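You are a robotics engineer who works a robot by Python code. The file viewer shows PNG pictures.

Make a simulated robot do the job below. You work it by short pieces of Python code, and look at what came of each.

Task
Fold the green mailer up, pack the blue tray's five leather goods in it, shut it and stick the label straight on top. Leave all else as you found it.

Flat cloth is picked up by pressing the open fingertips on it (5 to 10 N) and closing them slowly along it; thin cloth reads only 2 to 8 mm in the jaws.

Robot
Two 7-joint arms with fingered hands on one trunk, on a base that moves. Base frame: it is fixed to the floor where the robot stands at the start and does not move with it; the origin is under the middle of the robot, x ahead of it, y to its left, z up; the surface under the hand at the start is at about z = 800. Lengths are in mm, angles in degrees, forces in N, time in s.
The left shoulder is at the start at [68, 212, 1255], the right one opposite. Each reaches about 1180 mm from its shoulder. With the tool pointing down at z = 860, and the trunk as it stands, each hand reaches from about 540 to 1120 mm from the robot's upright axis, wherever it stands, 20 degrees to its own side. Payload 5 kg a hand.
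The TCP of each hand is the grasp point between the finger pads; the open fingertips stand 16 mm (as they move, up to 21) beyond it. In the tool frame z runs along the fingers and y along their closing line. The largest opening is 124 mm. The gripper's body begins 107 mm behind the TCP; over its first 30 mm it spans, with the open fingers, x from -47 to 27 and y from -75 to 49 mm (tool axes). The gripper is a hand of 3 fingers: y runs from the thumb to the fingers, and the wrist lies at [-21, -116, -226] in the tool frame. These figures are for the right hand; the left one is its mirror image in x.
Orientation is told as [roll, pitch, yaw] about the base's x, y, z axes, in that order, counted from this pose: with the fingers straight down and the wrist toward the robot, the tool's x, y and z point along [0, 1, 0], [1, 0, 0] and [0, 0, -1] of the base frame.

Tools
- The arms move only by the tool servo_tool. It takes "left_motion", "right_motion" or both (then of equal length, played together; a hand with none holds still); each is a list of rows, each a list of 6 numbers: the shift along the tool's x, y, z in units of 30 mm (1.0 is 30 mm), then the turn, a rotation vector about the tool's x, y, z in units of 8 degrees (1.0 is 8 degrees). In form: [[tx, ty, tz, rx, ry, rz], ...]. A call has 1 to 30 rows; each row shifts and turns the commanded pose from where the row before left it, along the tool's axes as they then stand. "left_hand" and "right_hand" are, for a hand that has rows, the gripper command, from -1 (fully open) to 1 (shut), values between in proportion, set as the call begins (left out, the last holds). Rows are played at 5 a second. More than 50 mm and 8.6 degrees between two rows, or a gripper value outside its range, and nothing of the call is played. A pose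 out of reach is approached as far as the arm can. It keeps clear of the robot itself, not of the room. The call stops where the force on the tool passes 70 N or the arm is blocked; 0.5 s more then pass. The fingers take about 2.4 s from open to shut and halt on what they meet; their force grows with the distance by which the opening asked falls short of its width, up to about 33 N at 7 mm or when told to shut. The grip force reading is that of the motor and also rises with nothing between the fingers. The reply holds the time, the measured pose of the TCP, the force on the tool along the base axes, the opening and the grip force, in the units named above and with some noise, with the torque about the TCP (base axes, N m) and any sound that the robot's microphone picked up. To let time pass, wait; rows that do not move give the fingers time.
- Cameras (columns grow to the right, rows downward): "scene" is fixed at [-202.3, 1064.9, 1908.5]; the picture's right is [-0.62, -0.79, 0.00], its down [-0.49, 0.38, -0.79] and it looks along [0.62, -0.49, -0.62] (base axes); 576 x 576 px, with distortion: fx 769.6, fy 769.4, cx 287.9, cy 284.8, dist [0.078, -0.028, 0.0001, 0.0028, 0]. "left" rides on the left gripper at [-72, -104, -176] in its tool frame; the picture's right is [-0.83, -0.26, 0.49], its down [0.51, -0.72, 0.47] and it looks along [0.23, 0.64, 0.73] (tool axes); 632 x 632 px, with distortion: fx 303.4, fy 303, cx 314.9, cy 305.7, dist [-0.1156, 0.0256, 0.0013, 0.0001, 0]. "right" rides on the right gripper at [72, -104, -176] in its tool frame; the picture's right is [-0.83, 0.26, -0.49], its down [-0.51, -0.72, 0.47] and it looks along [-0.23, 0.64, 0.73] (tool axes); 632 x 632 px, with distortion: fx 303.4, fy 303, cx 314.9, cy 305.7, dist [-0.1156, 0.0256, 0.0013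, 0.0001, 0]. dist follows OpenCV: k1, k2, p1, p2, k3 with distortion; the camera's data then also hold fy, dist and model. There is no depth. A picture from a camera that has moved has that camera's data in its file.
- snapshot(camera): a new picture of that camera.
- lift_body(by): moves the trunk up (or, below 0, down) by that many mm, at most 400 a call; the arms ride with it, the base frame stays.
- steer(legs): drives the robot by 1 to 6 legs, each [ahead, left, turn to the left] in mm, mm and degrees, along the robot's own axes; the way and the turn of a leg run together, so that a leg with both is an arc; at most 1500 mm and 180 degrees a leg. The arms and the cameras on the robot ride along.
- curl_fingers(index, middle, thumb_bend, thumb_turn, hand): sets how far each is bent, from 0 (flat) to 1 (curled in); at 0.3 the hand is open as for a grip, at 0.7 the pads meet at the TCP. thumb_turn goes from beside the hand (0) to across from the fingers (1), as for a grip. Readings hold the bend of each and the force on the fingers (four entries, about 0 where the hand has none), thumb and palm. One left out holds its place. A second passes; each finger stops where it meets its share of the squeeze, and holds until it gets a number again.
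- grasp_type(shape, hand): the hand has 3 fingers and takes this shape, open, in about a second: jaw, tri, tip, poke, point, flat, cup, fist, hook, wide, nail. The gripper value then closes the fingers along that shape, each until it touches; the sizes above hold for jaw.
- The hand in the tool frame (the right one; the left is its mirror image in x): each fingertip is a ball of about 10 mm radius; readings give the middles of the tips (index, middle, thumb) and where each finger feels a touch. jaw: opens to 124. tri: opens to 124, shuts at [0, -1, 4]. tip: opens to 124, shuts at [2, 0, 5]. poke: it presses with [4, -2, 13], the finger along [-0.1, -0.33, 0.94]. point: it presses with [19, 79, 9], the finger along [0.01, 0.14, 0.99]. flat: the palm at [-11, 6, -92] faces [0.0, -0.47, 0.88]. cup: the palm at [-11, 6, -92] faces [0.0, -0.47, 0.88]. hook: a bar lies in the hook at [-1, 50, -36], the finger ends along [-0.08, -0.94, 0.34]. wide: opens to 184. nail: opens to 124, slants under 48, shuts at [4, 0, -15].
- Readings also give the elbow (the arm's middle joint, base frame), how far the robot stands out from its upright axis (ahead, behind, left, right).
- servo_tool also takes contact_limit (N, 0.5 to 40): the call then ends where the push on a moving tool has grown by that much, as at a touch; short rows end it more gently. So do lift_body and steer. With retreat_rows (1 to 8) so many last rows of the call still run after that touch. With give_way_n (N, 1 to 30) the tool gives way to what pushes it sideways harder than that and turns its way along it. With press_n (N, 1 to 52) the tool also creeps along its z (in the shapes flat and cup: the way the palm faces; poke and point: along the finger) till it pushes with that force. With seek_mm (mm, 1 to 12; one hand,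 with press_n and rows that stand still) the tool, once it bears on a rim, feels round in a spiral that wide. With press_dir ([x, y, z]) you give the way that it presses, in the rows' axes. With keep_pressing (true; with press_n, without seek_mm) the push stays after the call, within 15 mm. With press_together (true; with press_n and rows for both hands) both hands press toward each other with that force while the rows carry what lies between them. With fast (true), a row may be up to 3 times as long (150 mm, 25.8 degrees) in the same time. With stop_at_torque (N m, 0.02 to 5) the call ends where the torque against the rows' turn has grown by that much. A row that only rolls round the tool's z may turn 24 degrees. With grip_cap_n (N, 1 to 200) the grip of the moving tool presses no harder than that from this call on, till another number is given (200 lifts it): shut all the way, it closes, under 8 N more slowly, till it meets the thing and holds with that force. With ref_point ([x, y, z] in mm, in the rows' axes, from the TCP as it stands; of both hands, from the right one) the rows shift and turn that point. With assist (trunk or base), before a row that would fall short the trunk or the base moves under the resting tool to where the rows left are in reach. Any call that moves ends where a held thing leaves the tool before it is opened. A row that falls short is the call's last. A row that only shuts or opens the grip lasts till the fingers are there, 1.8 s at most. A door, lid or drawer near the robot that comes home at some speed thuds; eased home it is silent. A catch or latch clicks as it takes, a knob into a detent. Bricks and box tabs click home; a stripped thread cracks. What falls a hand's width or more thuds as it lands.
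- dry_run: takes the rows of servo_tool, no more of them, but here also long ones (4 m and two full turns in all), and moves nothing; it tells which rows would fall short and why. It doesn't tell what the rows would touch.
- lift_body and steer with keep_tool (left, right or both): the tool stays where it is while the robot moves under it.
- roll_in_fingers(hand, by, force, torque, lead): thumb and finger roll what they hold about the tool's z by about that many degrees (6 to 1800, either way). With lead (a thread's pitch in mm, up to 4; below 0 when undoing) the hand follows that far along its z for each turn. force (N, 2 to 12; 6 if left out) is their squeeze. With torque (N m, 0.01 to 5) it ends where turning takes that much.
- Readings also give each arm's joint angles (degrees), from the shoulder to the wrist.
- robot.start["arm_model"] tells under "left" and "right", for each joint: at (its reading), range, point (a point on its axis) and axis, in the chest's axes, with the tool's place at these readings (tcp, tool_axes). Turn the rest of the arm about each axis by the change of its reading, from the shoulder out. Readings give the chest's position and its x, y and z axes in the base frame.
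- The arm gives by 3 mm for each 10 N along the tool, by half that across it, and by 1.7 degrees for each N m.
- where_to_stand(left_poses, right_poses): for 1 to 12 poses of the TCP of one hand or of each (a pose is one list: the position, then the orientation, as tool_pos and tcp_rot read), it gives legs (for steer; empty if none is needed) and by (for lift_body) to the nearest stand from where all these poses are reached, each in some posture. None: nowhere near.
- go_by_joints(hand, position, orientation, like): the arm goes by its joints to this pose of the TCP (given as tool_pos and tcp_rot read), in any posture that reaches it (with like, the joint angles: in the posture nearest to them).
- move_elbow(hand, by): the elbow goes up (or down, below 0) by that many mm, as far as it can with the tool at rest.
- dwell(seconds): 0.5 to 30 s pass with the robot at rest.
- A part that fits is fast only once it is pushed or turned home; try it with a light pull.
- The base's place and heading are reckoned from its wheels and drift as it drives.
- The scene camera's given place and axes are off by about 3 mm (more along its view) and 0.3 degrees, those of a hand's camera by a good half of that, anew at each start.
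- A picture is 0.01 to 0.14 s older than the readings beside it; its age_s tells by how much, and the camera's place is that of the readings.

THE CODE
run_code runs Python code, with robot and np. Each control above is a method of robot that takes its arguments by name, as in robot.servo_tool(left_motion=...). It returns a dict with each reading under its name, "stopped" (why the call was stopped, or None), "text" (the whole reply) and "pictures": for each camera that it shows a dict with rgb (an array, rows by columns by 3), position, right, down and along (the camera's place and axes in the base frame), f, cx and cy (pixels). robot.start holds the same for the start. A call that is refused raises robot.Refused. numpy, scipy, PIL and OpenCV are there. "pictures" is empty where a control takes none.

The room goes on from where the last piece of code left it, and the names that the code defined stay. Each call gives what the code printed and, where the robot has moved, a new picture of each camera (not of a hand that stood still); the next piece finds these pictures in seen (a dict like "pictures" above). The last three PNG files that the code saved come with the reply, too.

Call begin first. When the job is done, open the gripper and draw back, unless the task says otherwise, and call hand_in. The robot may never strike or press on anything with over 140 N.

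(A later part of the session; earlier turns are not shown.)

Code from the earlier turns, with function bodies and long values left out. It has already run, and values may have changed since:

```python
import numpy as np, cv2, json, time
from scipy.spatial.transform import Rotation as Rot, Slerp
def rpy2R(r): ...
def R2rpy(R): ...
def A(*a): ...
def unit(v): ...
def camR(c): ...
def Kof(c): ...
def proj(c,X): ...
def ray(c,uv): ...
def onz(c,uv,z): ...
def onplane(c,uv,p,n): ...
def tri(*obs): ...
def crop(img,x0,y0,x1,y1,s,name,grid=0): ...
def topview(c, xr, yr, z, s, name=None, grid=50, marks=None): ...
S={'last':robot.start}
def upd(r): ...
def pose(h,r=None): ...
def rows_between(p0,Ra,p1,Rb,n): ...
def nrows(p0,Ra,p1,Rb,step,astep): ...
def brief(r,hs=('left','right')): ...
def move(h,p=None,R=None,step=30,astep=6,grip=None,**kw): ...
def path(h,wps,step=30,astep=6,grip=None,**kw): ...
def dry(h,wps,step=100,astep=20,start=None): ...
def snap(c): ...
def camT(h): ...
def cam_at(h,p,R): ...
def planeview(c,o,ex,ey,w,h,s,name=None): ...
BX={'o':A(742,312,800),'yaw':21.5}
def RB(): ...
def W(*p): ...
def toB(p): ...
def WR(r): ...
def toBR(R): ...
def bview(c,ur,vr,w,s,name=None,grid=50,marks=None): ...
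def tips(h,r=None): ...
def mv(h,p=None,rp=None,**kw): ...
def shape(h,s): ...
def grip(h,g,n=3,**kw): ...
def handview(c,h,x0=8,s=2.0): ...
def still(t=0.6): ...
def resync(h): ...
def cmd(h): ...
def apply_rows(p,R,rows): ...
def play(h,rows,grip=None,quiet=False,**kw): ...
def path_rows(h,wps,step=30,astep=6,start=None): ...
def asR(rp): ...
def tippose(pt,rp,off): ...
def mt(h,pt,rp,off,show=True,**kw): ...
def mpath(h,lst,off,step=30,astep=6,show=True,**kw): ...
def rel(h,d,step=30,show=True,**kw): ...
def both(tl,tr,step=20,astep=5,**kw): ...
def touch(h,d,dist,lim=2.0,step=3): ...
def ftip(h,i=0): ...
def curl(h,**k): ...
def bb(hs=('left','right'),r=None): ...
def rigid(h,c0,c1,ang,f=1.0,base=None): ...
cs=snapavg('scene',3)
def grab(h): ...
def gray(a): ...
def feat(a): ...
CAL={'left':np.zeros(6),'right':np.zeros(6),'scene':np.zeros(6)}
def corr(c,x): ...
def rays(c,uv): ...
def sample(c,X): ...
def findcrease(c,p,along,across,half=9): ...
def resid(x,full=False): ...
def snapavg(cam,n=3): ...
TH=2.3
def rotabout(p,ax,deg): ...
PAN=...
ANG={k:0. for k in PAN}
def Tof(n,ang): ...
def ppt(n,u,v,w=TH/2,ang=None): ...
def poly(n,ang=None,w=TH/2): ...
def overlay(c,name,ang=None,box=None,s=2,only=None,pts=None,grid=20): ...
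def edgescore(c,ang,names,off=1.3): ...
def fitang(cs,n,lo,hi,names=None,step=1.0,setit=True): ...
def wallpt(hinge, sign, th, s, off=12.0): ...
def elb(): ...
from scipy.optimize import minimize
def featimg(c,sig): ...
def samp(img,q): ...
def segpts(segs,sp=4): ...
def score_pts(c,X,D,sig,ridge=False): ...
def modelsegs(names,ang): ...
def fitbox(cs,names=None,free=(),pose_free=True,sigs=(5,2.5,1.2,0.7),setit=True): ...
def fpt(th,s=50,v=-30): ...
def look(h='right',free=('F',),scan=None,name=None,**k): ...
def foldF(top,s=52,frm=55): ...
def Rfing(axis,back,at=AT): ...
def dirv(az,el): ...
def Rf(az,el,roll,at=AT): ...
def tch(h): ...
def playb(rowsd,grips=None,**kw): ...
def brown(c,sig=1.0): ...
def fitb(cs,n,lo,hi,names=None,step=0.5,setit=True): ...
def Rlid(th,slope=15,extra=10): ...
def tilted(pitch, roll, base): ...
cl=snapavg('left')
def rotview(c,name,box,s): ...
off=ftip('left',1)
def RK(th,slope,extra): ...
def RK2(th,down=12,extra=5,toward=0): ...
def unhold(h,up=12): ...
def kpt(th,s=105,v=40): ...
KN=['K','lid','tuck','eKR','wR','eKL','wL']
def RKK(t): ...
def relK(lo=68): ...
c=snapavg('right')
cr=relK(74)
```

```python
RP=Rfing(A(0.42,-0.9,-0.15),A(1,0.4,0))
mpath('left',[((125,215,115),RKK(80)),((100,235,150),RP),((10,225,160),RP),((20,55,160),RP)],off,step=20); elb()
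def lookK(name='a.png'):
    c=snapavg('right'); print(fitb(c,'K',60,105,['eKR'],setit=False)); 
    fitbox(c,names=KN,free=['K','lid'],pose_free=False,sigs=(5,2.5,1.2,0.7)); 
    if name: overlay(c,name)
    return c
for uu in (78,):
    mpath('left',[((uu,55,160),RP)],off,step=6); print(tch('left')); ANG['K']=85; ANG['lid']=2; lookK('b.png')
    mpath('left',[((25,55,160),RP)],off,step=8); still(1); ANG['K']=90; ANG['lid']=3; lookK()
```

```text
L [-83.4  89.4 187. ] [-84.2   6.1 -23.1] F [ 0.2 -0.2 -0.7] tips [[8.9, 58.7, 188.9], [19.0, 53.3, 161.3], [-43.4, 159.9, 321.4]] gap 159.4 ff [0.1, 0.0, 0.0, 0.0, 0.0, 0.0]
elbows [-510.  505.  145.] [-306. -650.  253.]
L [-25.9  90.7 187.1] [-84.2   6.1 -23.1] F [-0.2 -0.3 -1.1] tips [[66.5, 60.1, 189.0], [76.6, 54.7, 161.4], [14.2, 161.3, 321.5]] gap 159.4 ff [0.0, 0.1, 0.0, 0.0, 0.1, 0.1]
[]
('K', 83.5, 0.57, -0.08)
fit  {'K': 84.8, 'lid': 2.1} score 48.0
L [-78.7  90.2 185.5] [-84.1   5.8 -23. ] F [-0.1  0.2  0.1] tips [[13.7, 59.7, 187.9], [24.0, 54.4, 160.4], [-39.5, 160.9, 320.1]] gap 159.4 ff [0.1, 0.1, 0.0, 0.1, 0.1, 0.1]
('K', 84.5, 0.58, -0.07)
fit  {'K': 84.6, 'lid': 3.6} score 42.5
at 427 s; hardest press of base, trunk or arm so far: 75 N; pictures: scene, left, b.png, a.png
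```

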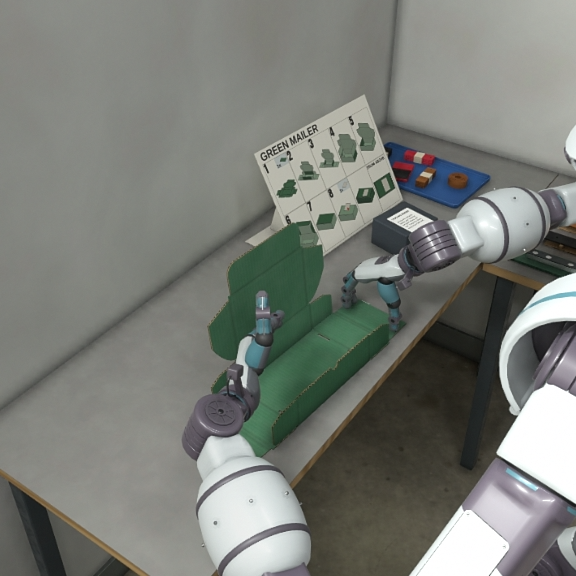

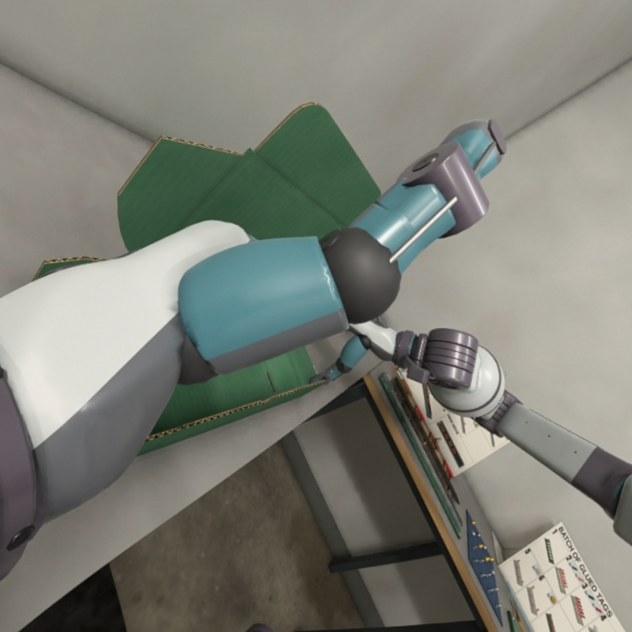

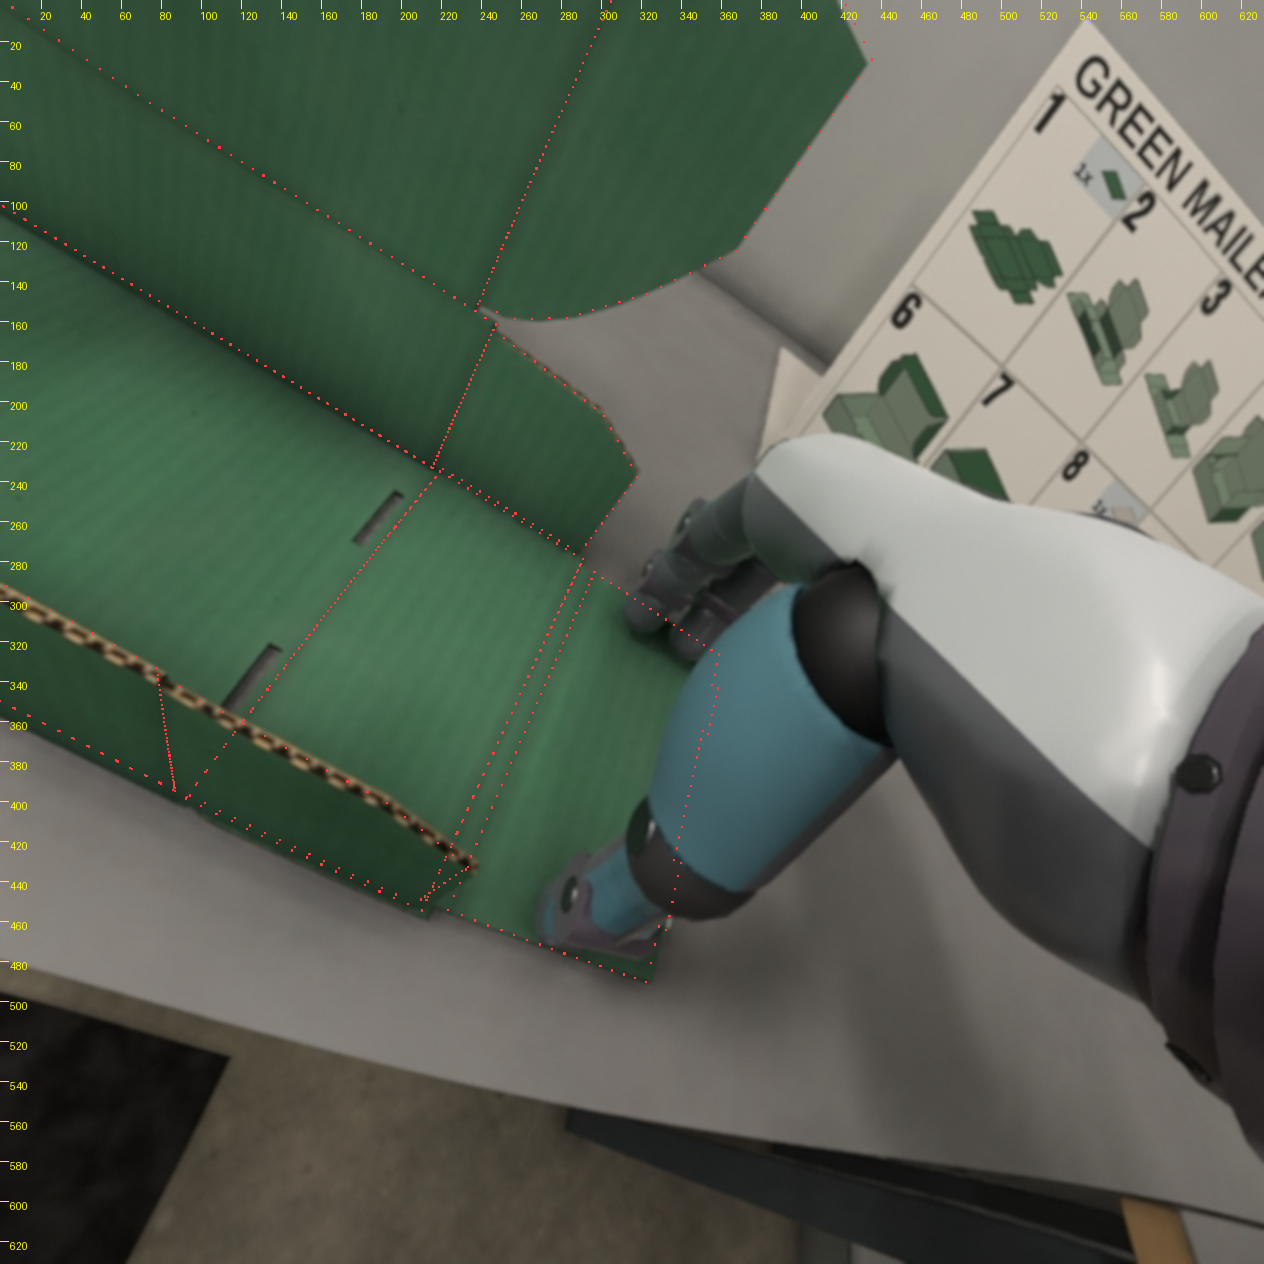

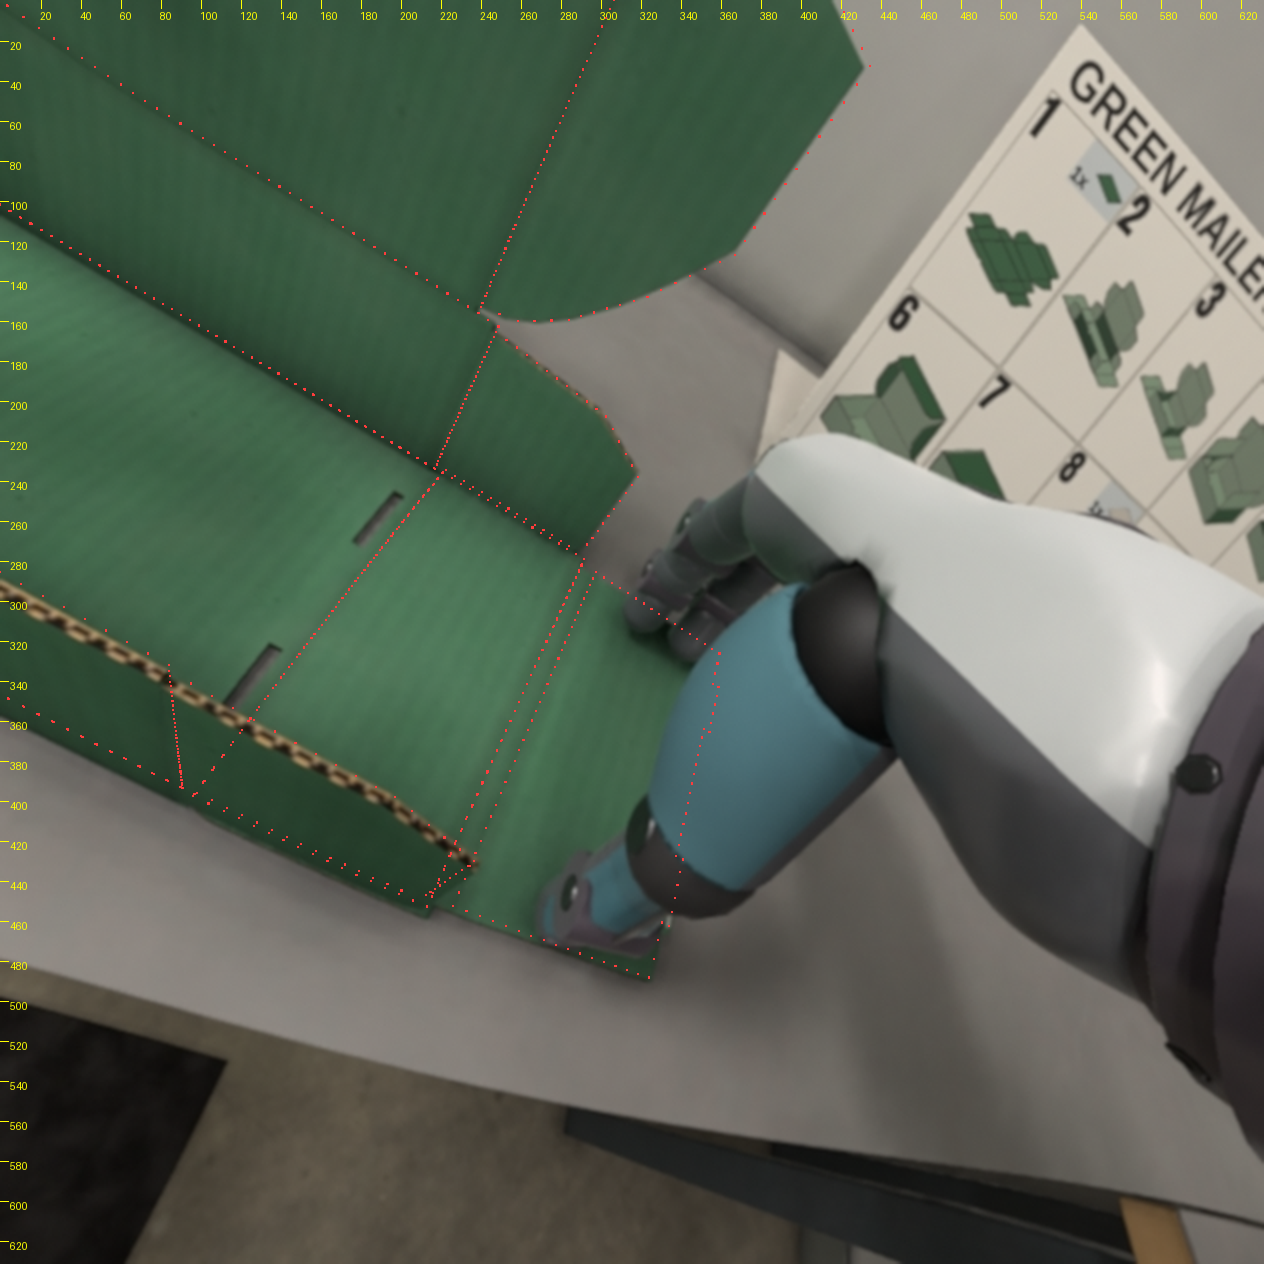

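```python
def Rear(s,slope=35,yaw=0):
    a=dirv(-s*90+yaw,-slope); return Rfing(a,A(0,0,-1))
mpath('left',[((0,230,160),RP)],off,step=25)
curl('left',index=0.8,middle=0.0,thumb_bend=0.6,thumb_turn=0.0); still(1); print(S['last']['left_fingertips'],S['last']['left_bend'])
off=ftip('left',1)
RE=Rear(1)
def earpt(which,s,phi,al=50,o=12.0,h=30):
    sg=-1 if which=='F' else 1; t=np.radians(phi); a=dict(ANG); a['e'+which+('L' if s>0 else 'R')]=phi
    return ppt('e'+which+('L' if s>0 else 'R'),sg*(75.5+h),s*(114.8+al),TH/2-o,a)
print([earpt('F',1,p).round() for p in (0,45,90,130)],[earpt('K',1,p).round() for p in (0,45,90,130)])
dry('left',[tippose((-100,220,100),RE,off),tippose((-100,170,32),RE,off),tippose((-30,90,32),RE,off),tippose((100,170,32),RE,off)])
mpath('left',[((-60,240,120),RE),((-105,190,50),RE)],off,step=20); elb(); print(S['last']['left_joint angles'])
```

```text
L [-104.   266.4  188.3] [-84.2   6.1 -22.9] F [ 0.7 -0.  -1.1] tips [[-11.5, 236.1, 190.2], [-1.4, 230.7, 162.6], [-64.2, 337.1, 322.7]] gap 159.4 ff [0.1, 0.1, 0.1, 0.0, 0.0, 0.0]
[[-8.3, -7.7, -7.7], [15.6, 131.6, -23.9], [-120.9, 8.2, -89.0]] [0.77, 0.0, 0.39, 0.08]
[array([-86., 165.,  32.]), array([-47., 159.,  29.]), array([-24., 127.,  28.]), array([-28.,  92.,  28.])] [array([ 90., 165.,  30.]), array([ 52., 159.,  34.]), array([ 29., 127.,  36.]), array([32., 92., 35.])]
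10 rows: every row is in reach
left fingertips at the last pose, as now bent (base frame): [[752.0, 552.0, 971.0], [732.0, 531.0, 832.0], [848.0, 648.0, 936.0]]
L [-91.2 199.  183.5] [-179.9   76.6  -90.3] F [ 0.3  0.1 -0.2] tips [[-82.9, 218.3, 193.0], [-106.8, 191.9, 49.9], [29.1, 282.0, 154.5]] gap 119.5 ff [0.0, 0.0, 0.0, 0.1, 0.0, 0.1]
elbows [-521.  599.  304.] [-306. -649.  247.]
[43.0, 71.3, -32.1, 110.8, 135.0, -65.1, 94.5]
at 436 s; hardest press of base, trunk or arm so far: 75 N; pictures: scene, left
```

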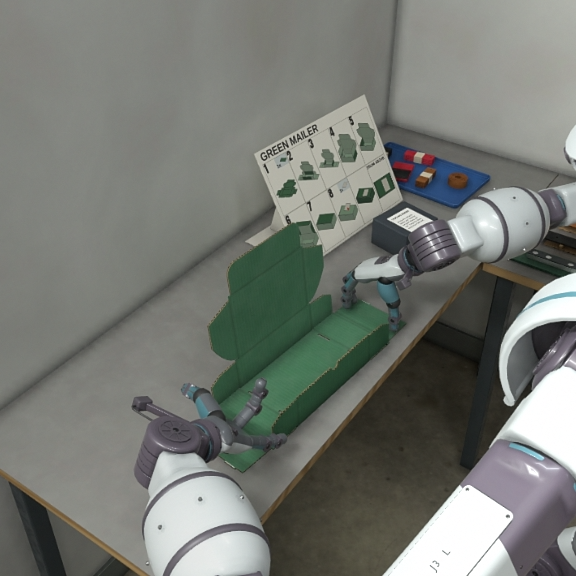

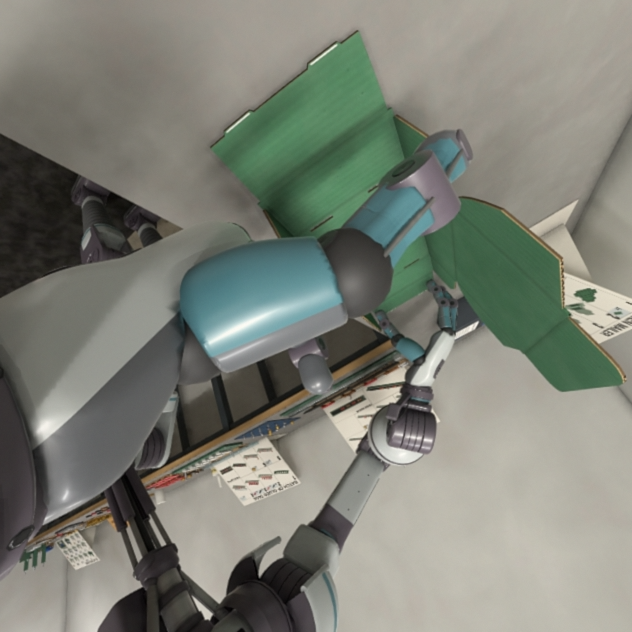

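```python
curl('left',index=1.0,middle=0.0,thumb_bend=0.3,thumb_turn=0.0); still(0.8); off=ftip('left',1); bb('left')
ANG['F']=93
def sweep(h,which,s,phis,R,off,step=7,lim=6,**k):
    for ph in phis:
        r=mpath(h,[(earpt(which,s,p,**k),R) for p in ph],off,step=step)
        if np.linalg.norm(r[h+'_ft_force'])>lim or r['stopped']: print('HALT'); return False
    return True
mpath('left',[((-100,168,34),RE)],off,step=10)
sweep('left','F',1,[(0,15,30,45),(60,75,90),(105,115,125)],RE,off,h=32); print(tch('left'))
cs=snapavg('scene'); crop(cs,180,300,340,480,5,'b.png')
mpath('left',[(earpt('F',1,p,h=32),RE) for p in (110,95,80,65)]+[((-30,200,70),RE)],off,step=10)
cl=snapavg('left'); cs=snapavg('scene'); crop(cs,180,300,340,480,5,'c.png'); ANG['eFL']=85; overlay(cl,'a.png')
```

```text
L [-91.  199.3 183.6] [179.8  76.7 -90.4] F [-1.1  0.8  0.2] tips [[-84.1, 256.6, 188.8], [-106.7, 192.3, 50.0], [42.7, 301.9, 193.6]] gap 121.0 ff [0.0, 0.0, 0.0, 0.1, 0.1, 0.1]
L [-85.1 176.8 168. ] [179.9  76.6 -90.4] F [-0.4 -0.2  0.2] tips [[-75.7, 246.7, 158.5], [-100.7, 169.6, 34.5], [48.8, 279.2, 177.9]] gap 116.8 ff [0.1, 0.0, 0.1, 0.0, 0.0, 0.0]
Traceback (most recent call last):
  File "code53", line 10, in <module>
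    sweep('left','F',1,[(0,15,30,45),(60,75,90),(105,115,125)],RE,off,h=32); print(tch('left'))
    ~~~~~^^^^^^^^^^^^^^^^^^^^^^^^^^^^^^^^^^^^^^^^^^^^^^^^^^^^^^^^^^^^^^^^^^
TypeError: sweep() got multiple values for argument 'h'
at 440 s; hardest press of base, trunk or arm so far: 75 N; pictures: scene, left
```

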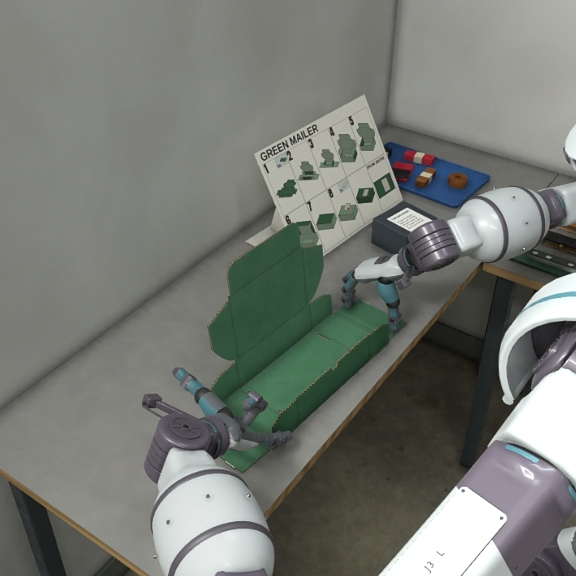

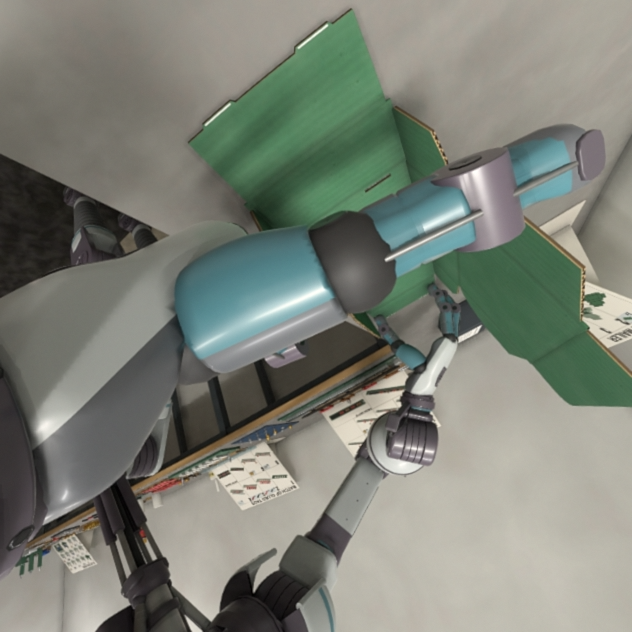

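```python
def calscene(names,sigs=(4,2,1,0.7)):
    c=snapavg('scene',4); E,C=modelsegs(names,ANG); EE=segpts(E); CC=segpts(C)
    def mk(x):
        Rr=Rot.from_euler('xyz',x[3:]/4,degrees=True).as_matrix(); cc=dict(c); o=W(0,0,80)
        cc['position']=o+Rr@(c['position']-o)+x[:3]; M=camR(c)@Rr.T; cc['right'],cc['down'],cc['along']=M; return cc
    def f(x,sig):
        featimg(c,sig); cc=mk(x)
        return -(score_pts(cc,BX['o']+EE[0]@RB().T,EE[1]@RB().T,sig)+score_pts(cc,BX['o']+CC[0]@RB().T,CC[1]@RB().T,sig,True))+0.02*np.sum(x[:3]**2)*0.1+0.3*np.sum(x[3:]**2)
    x=np.zeros(6)
    for sig in sigs:
        r=minimize(f,x,args=(sig,),method='Nelder-Mead',options=dict(initial_simplex=np.vstack([x,x+np.eye(6)*sig*2.5]),xatol=0.05,fatol=0.02,maxfev=1200)); x=r.x
    cc=mk(x); raw=robot.start['pictures']['scene']; M0=camR(raw)
    CAL['scene']=np.r_[M0@(cc['position']-raw['position']),np.degrees(Rot.from_matrix(camR(cc)@M0.T).as_rotvec())]; print('scene',x.round(1),round(-r.fun,1)); return cc
cs=calscene(list(PAN)); overlay(cs,'a.png',box=(170,200,420,480),s=4)
def sweep(hand,which,s,phis,R,off,step=7,lim=6,**k):
    for ph in phis:
        r=mpath(hand,[(earpt(which,s,p,**k),R) for p in ph],off,step=step)
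        if np.linalg.norm(r[hand+'_ft_force'])>lim or r['stopped']: print('HALT'); return False
    return True
sweep('left','F',1,[(0,15,30,45),(60,75,90),(105,115,125)],RE,off,h=32); print(tch('left'))
cs=snapavg('scene'); ANG['eFL']=122; overlay(cs,'b.png',box=(170,300,350,480),s=5)
mpath('left',[(earpt('F',1,p,h=32),RE) for p in (110,95,80,65)]+[((-70,220,70),RE)],off,step=10)
cs=snapavg('scene'); ANG['eFL']=85; overlay(cs,'c.png',box=(170,300,350,480),s=5)
```

```text
scene [ 6.9 -4.5 -0.3  2.7 -4.5 -1.4] 281.0
L [-33.8 166.8 164.1] [177.8  76.9 -92.7] F [-1.   0.2 -0.4] tips [[-24.9, 235.7, 154.7], [-51.0, 168.1, 22.3], [100.6, 268.6, 173.5]] gap 117.2 ff [0.0, 1.5, 0.1, 0.0, 0.0, 0.0]
L [ -9.3 135.5 161.9] [179.6  76.9 -90.7] F [-1.4  1.2  0. ] tips [[-0.6, 204.5, 152.5], [-22.3, 138.5, 16.9], [124.6, 237.9, 172.2]] gap 117.2 ff [0.0, 0.8, 0.1, 0.0, 0.1, 0.0]
L [-10.2 105.1 164.3] [-179.4   77.   -89.7] F [0.9 1.1 0.6] tips [[-1.6, 174.1, 155.1], [-34.9, 104.3, 24.5], [123.5, 207.5, 175.3]] gap 117.2 ff [0.0, 1.1, 0.1, 0.0, 0.1, 0.0]
['left_touch: [-, [29.5, 137.8, -24.2], -]']
L [-54.  229.4 202.5] [179.9  76.8 -90.4] F [ 0.4 -0.1  0.7] tips [[-45.3, 298.3, 193.0], [-69.2, 222.4, 69.3], [79.9, 331.8, 212.8]] gap 117.2 ff [0.0, 0.0, 0.0, 0.0, 0.0, 0.0]
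at 450 s; hardest press of base, trunk or arm so far: 75 N; pictures: scene, left, a.png, b.png, c.png
```

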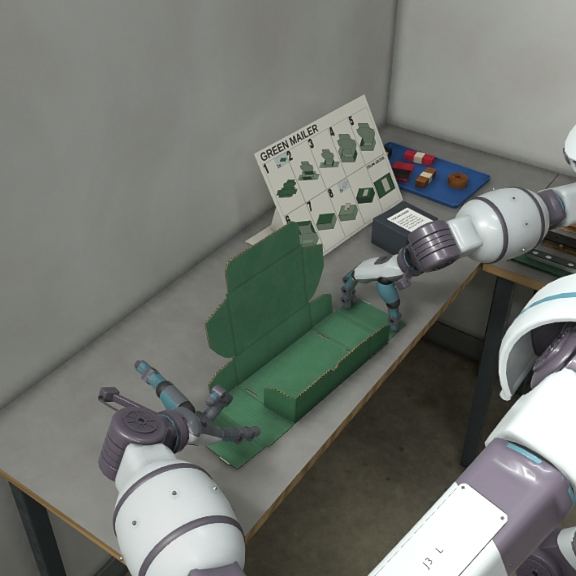

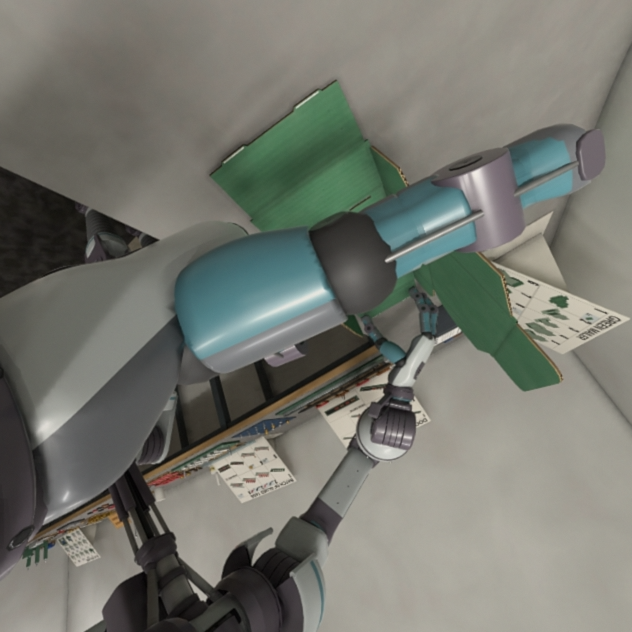

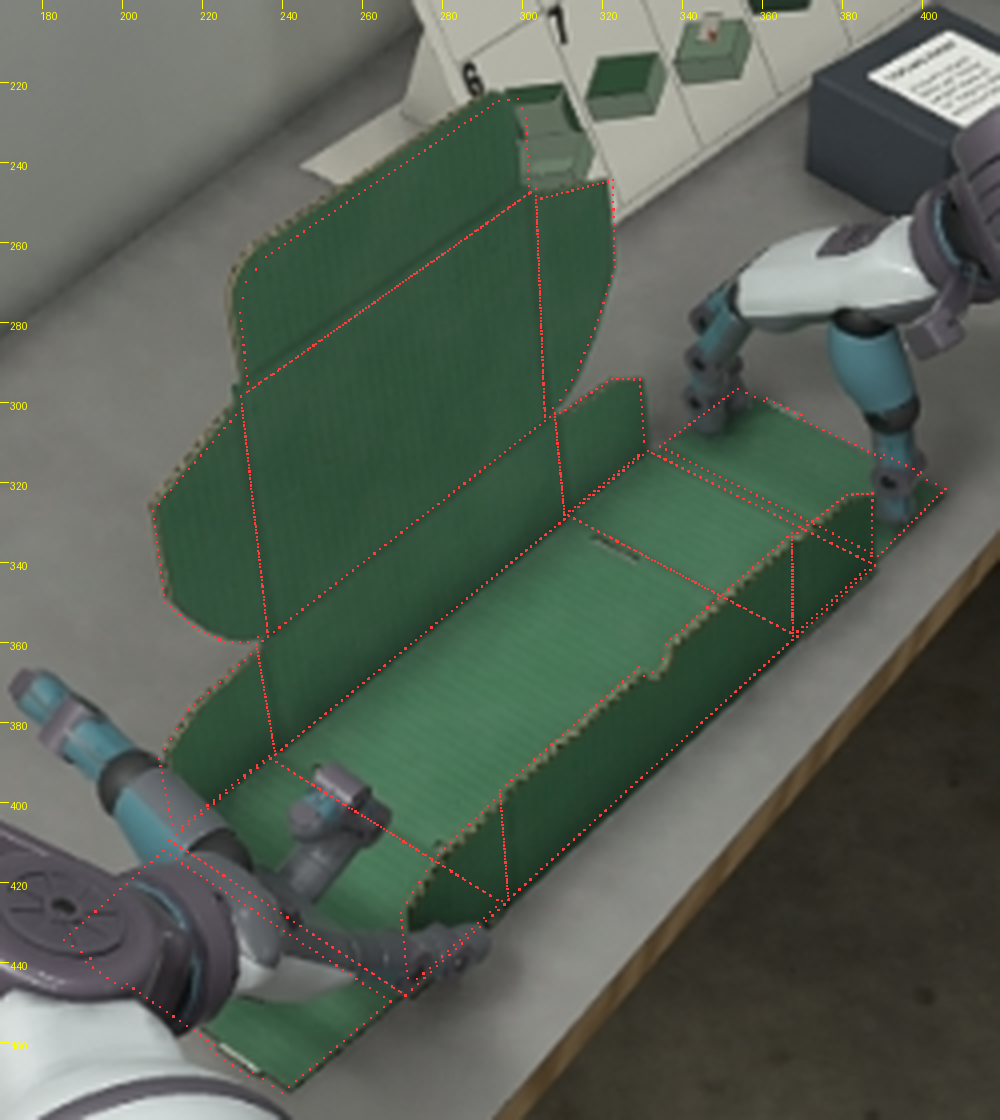

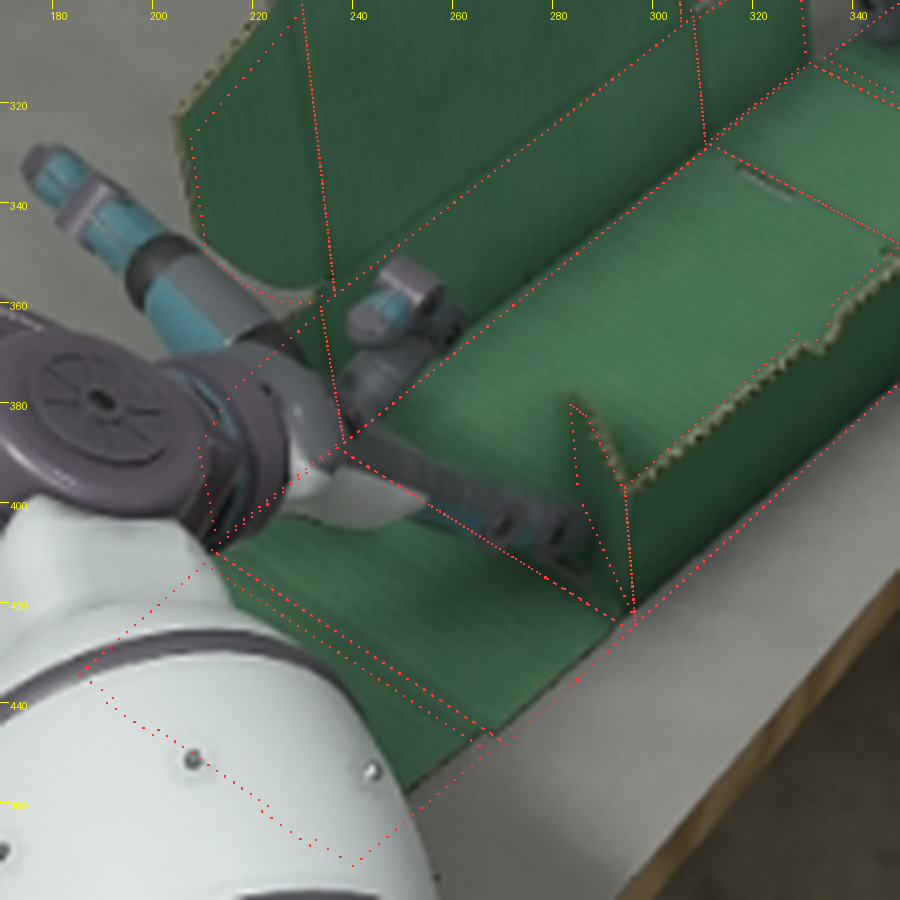

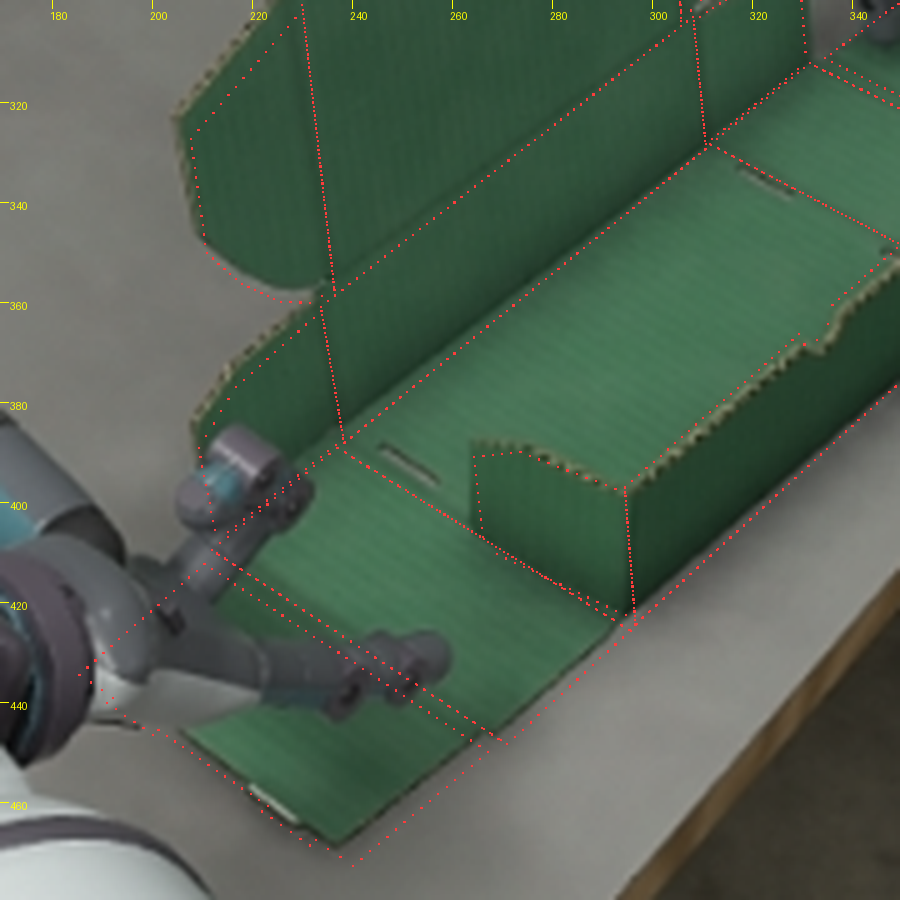

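```python
cr=snapavg('right'); cs=snapavg('scene',4); cl=snapavg('left')
fitbox([cs,cr],free=['F','K','lid','eFL'],sigs=(2.5,1.2,0.7))
overlay(cs,'a.png',box=(170,200,420,480),s=4); bb(); print(ftip('left',1))
```

```text
fit (array([5.5, 0.6]), np.float64(-1.48)) {'F': 82.8, 'K': 84.1, 'lid': 2.0, 'eFL': 90.5} score 435.2
L [-65.4 227.1 202.5] [179.9  76.8 -88.9] F [ 0.4 -0.1  0.7] tips [[-58.5, 296.3, 193.0], [-80.5, 219.7, 69.3], [65.7, 333.0, 212.8]] gap 117.2 ff [0.0, 0.0, 0.0, 0.0, 0.0, 0.0]
R [   0.6 -227.6   19.4] [ 0.3 -0.9  1. ] F [ 0.5  1.1 23. ] tips [[59.7, -217.9, 15.3], [60.0, -242.4, 15.6], [-59.7, -228.3, 14.5]] gap 98.5 ff [0.0, 9.3, 0.0, 0.1, 13.9, 0.1]
[ 15.2 131.3 -23.5]
at 450 s; hardest press of base, trunk or arm so far: 75 N; pictures: a.png
```

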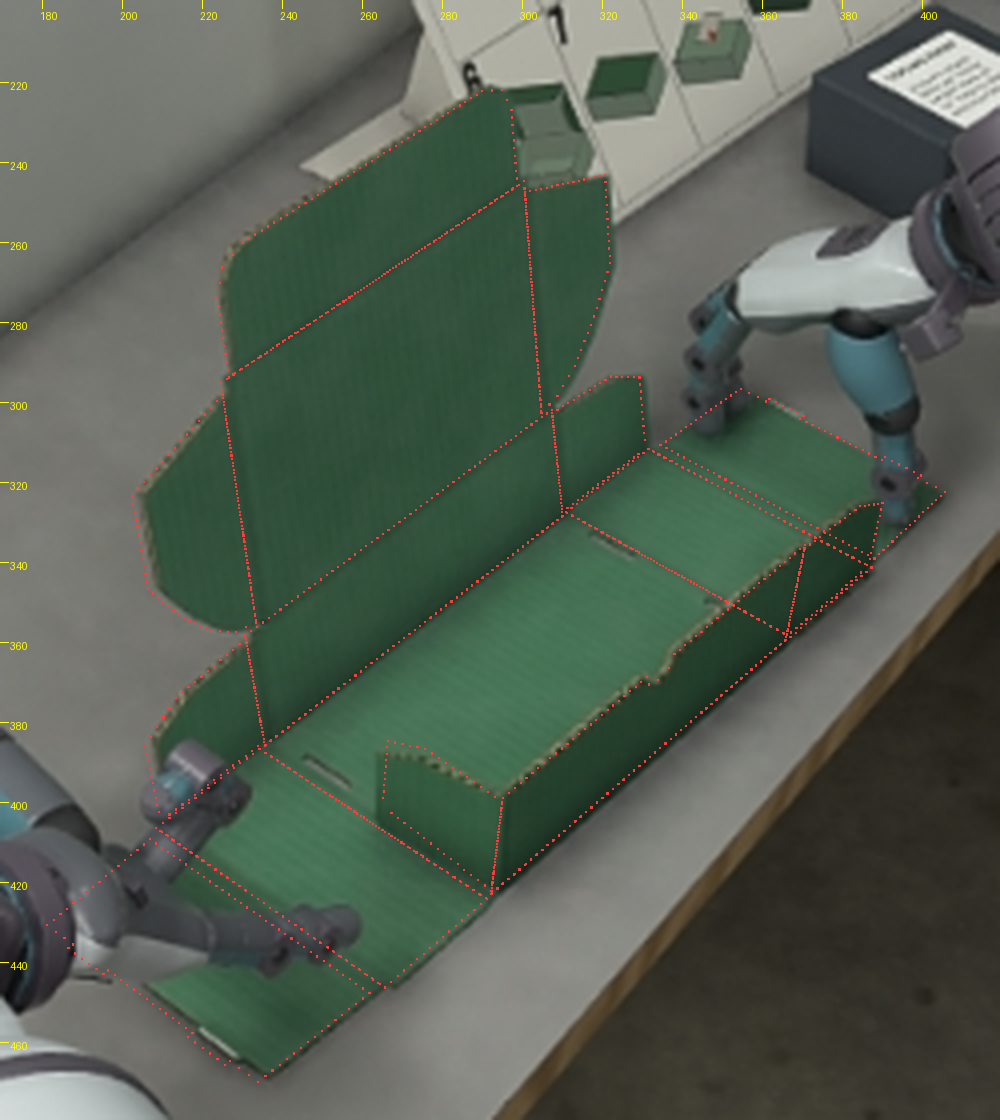

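```python
RE=Rear(1); off=ftip('left',1)
mpath('left',[((-60,235,70),RE),((112,225,65),RE),((108,170,36),RE)],off,step=20); elb()
sweep('left','K',1,[(0,15,30,45),(60,75,90),(105,117,128)],RE,off,h=34); print(tch('left'))
cs=snapavg('scene'); ANG['eKL']=122; overlay(cs,'b.png',box=(170,300,350,480),s=5)
mpath('left',[(earpt('K',1,p,h=34),RE) for p in (110,95,80,65)]+[((40,225,80),RE)],off,step=10)
# look from above with the left hand
mpath('left',[((0,260,140),RE)],off,step=25)
shape('left','fist')
mv('left',(-20,230,170),[0,30,-40]); mv('left',(-10,200,120),[0,5,-10]); elb()
cl=snapavg('left'); ANG['eKL']=90; overlay(cl,'a.png')
```

```text
L [122.2 178.6 169.4] [-179.7   76.7  -89.9] F [ 0.2 -0.4 -0.1] tips [[130.7, 247.5, 159.8], [107.1, 171.3, 36.2], [255.8, 281.3, 179.7]] gap 117.2 ff [0.0, 0.1, 0.0, 0.1, 0.0, 0.0]
elbows [-340.  474.  216.] [-295. -658.  252.]
L [ 67.2 167.2 171.3] [-178.    76.8  -88.1] F [ 0.8 -0.   0.1] tips [[75.7, 236.1, 161.9], [51.6, 168.1, 29.2], [200.5, 270.2, 182.7]] gap 117.2 ff [0.1, 1.4, 0.0, 0.1, 0.1, 0.0]
L [ 44.1 135.8 171.7] [-179.4   77.   -89.4] F [0.7 1.7 0.8] tips [[53.4, 206.9, 162.9], [38.6, 137.2, 29.8], [177.4, 238.8, 182.7]] gap 115.8 ff [1.4, 0.0, 0.1, 0.0, 0.1, 0.1]
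L [ 46.9 101.2 173.5] [179.8  76.8 -90.5] F [ 0.6 -0.1  0.5] tips [[54.9, 165.6, 163.2], [27.5, 103.9, 30.8], [180.8, 203.6, 183.7]] gap 119.0 ff [0.6, 0.0, 0.0, 0.1, 0.0, 0.1]
['left_touch: [[-3.9, 33.0, -41.5], -, -]']
L [ 54.7 233.2 213. ] [-179.7   76.7  -89.8] F [1.  0.7 0.3] tips [[64.1, 303.5, 203.9], [39.3, 226.2, 80.3], [188.1, 336.1, 223.3]] gap 116.3 ff [0.0, 0.0, 0.1, 0.0, 0.0, 0.0]
L [ 14.8 267.6 271.9] [-179.8   76.8  -89.8] F [-0.1 -0.1 -0.7] tips [[24.1, 337.9, 262.9], [-0.6, 260.8, 139.2], [148.0, 370.7, 282.3]] gap 116.3 ff [0.1, 0.0, 0.0, 0.1, 0.1, 0.0]
L [-20.4 232.3 170.4] [  0.1  29.8 -40.2] F [0.4 0.4 0.9] tips [[-3.0, 206.6, 234.0], [8.3, 225.4, 234.3], [-16.4, 193.6, 180.1]] gap 0.0 ff [0.0, 0.0, 0.0, 0.0, 0.0, 0.0]
L [ -9.7 199.8 121.1] [ -0.3   5.  -10.1] F [ 0.9  0.  -0.9] tips [[-10.6, 191.9, 191.4], [-10.1, 213.8, 190.0], [6.7, 169.6, 141.9]] gap 0.0 ff [0.1, 0.0, 0.1, 0.0, 0.1, 0.0]
elbows [-405.  555.  305.] [-293. -660.  251.]
at 472 s; hardest press of base, trunk or arm so far: 75 N; pictures: scene, left, b.png, a.png
```

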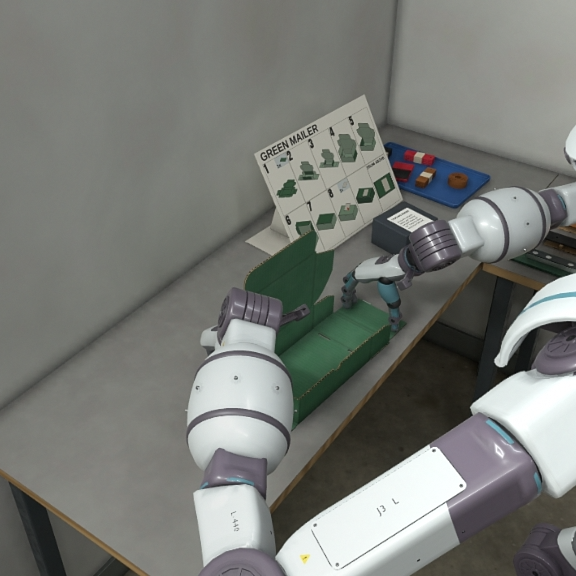

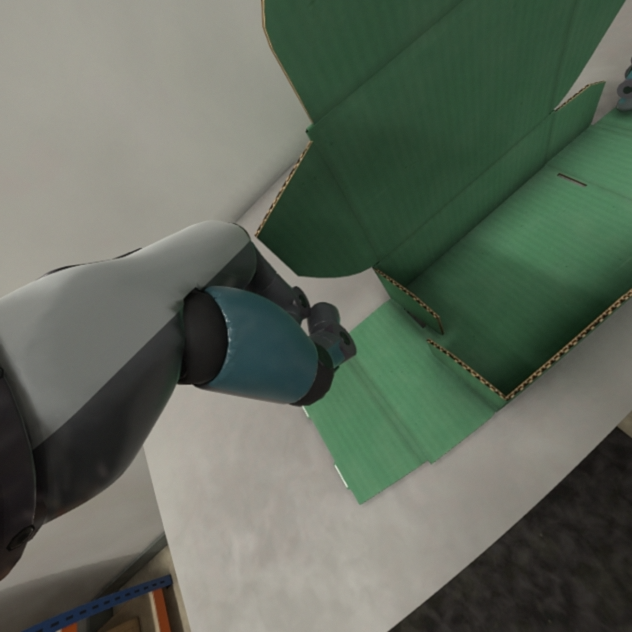

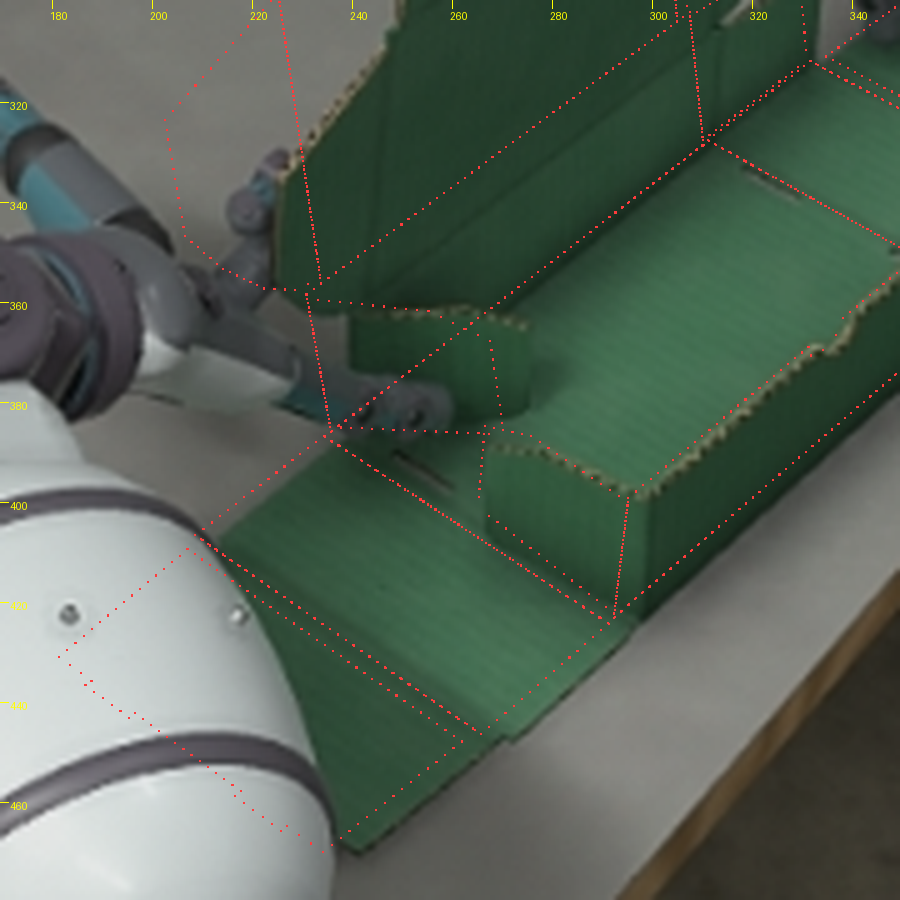

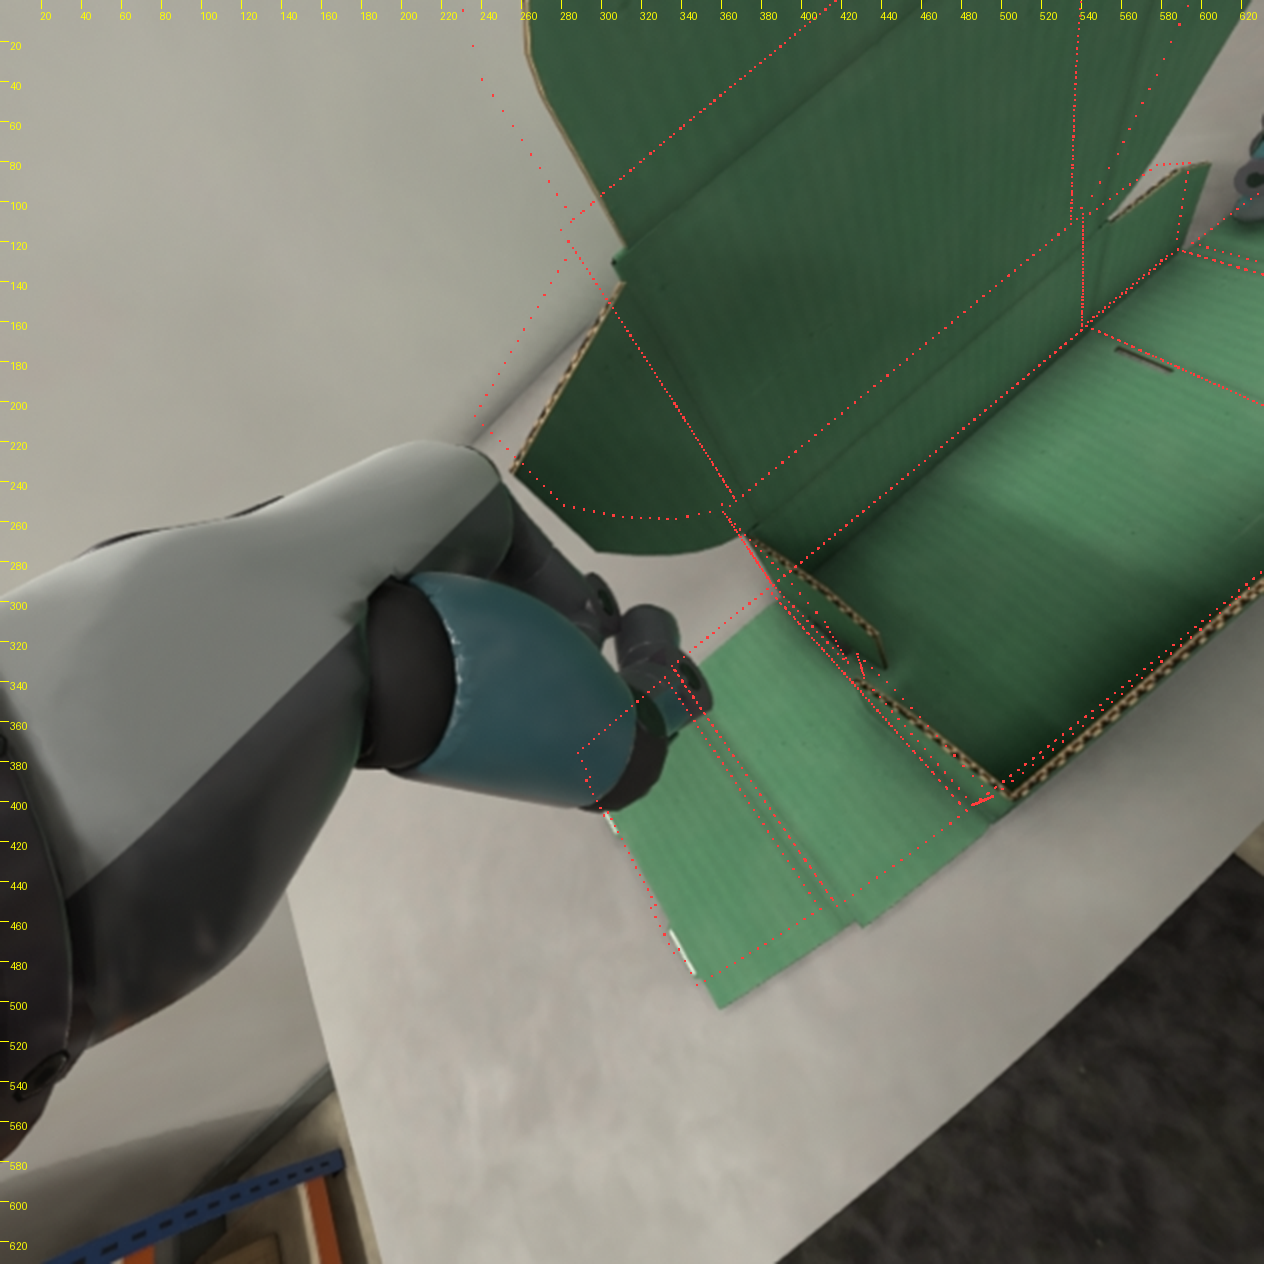

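```python
cr=snapavg('right')
BX['o']=W(-7,0,0); BX['yaw']+=1.8
fitbox([cl,cr],names=['base','SL','SR','IL','IR'],sigs=(4,2.5,1.2,0.7))
ANG.update(K=94,lid=5,eKL=97,eFL=85,F=88)
print(fitb([cl,cr],'F',75,100,['F','eFR'])); print(fitb([cl,cr],'K',80,105,['eKR'])); print(fitb([cl],'eFL',70,110),fitb([cl],'eKL',70,120))
fitbox([cl,cr],names=['K','lid','tuck','eKR','wR','wL'],free=['K','lid','wL'],pose_free=False,sigs=(4,2.5,1.2,0.7)); print(fitb([cl],'eKL',70,120))
overlay(cl,'a.png'); overlay(cr,'b.png')
```

```text
fit (array([ 0.7, -1.6]), np.float64(-0.23)) {} score 158.4
('F', 87.0, 4.52, -0.08)
('K', 91.5, 1.62, -0.19)
('eFL', 84.0, 1.85, 0.07) ('eKL', 99.5, 2.68, -0.04)
fit  {'K': 91.3, 'lid': 2.6, 'wL': 6.4} score 130.6
('eKL', 99.5, 2.66, -0.04)
at 472 s; hardest press of base, trunk or arm so far: 75 N; pictures: a.png, b.png
```

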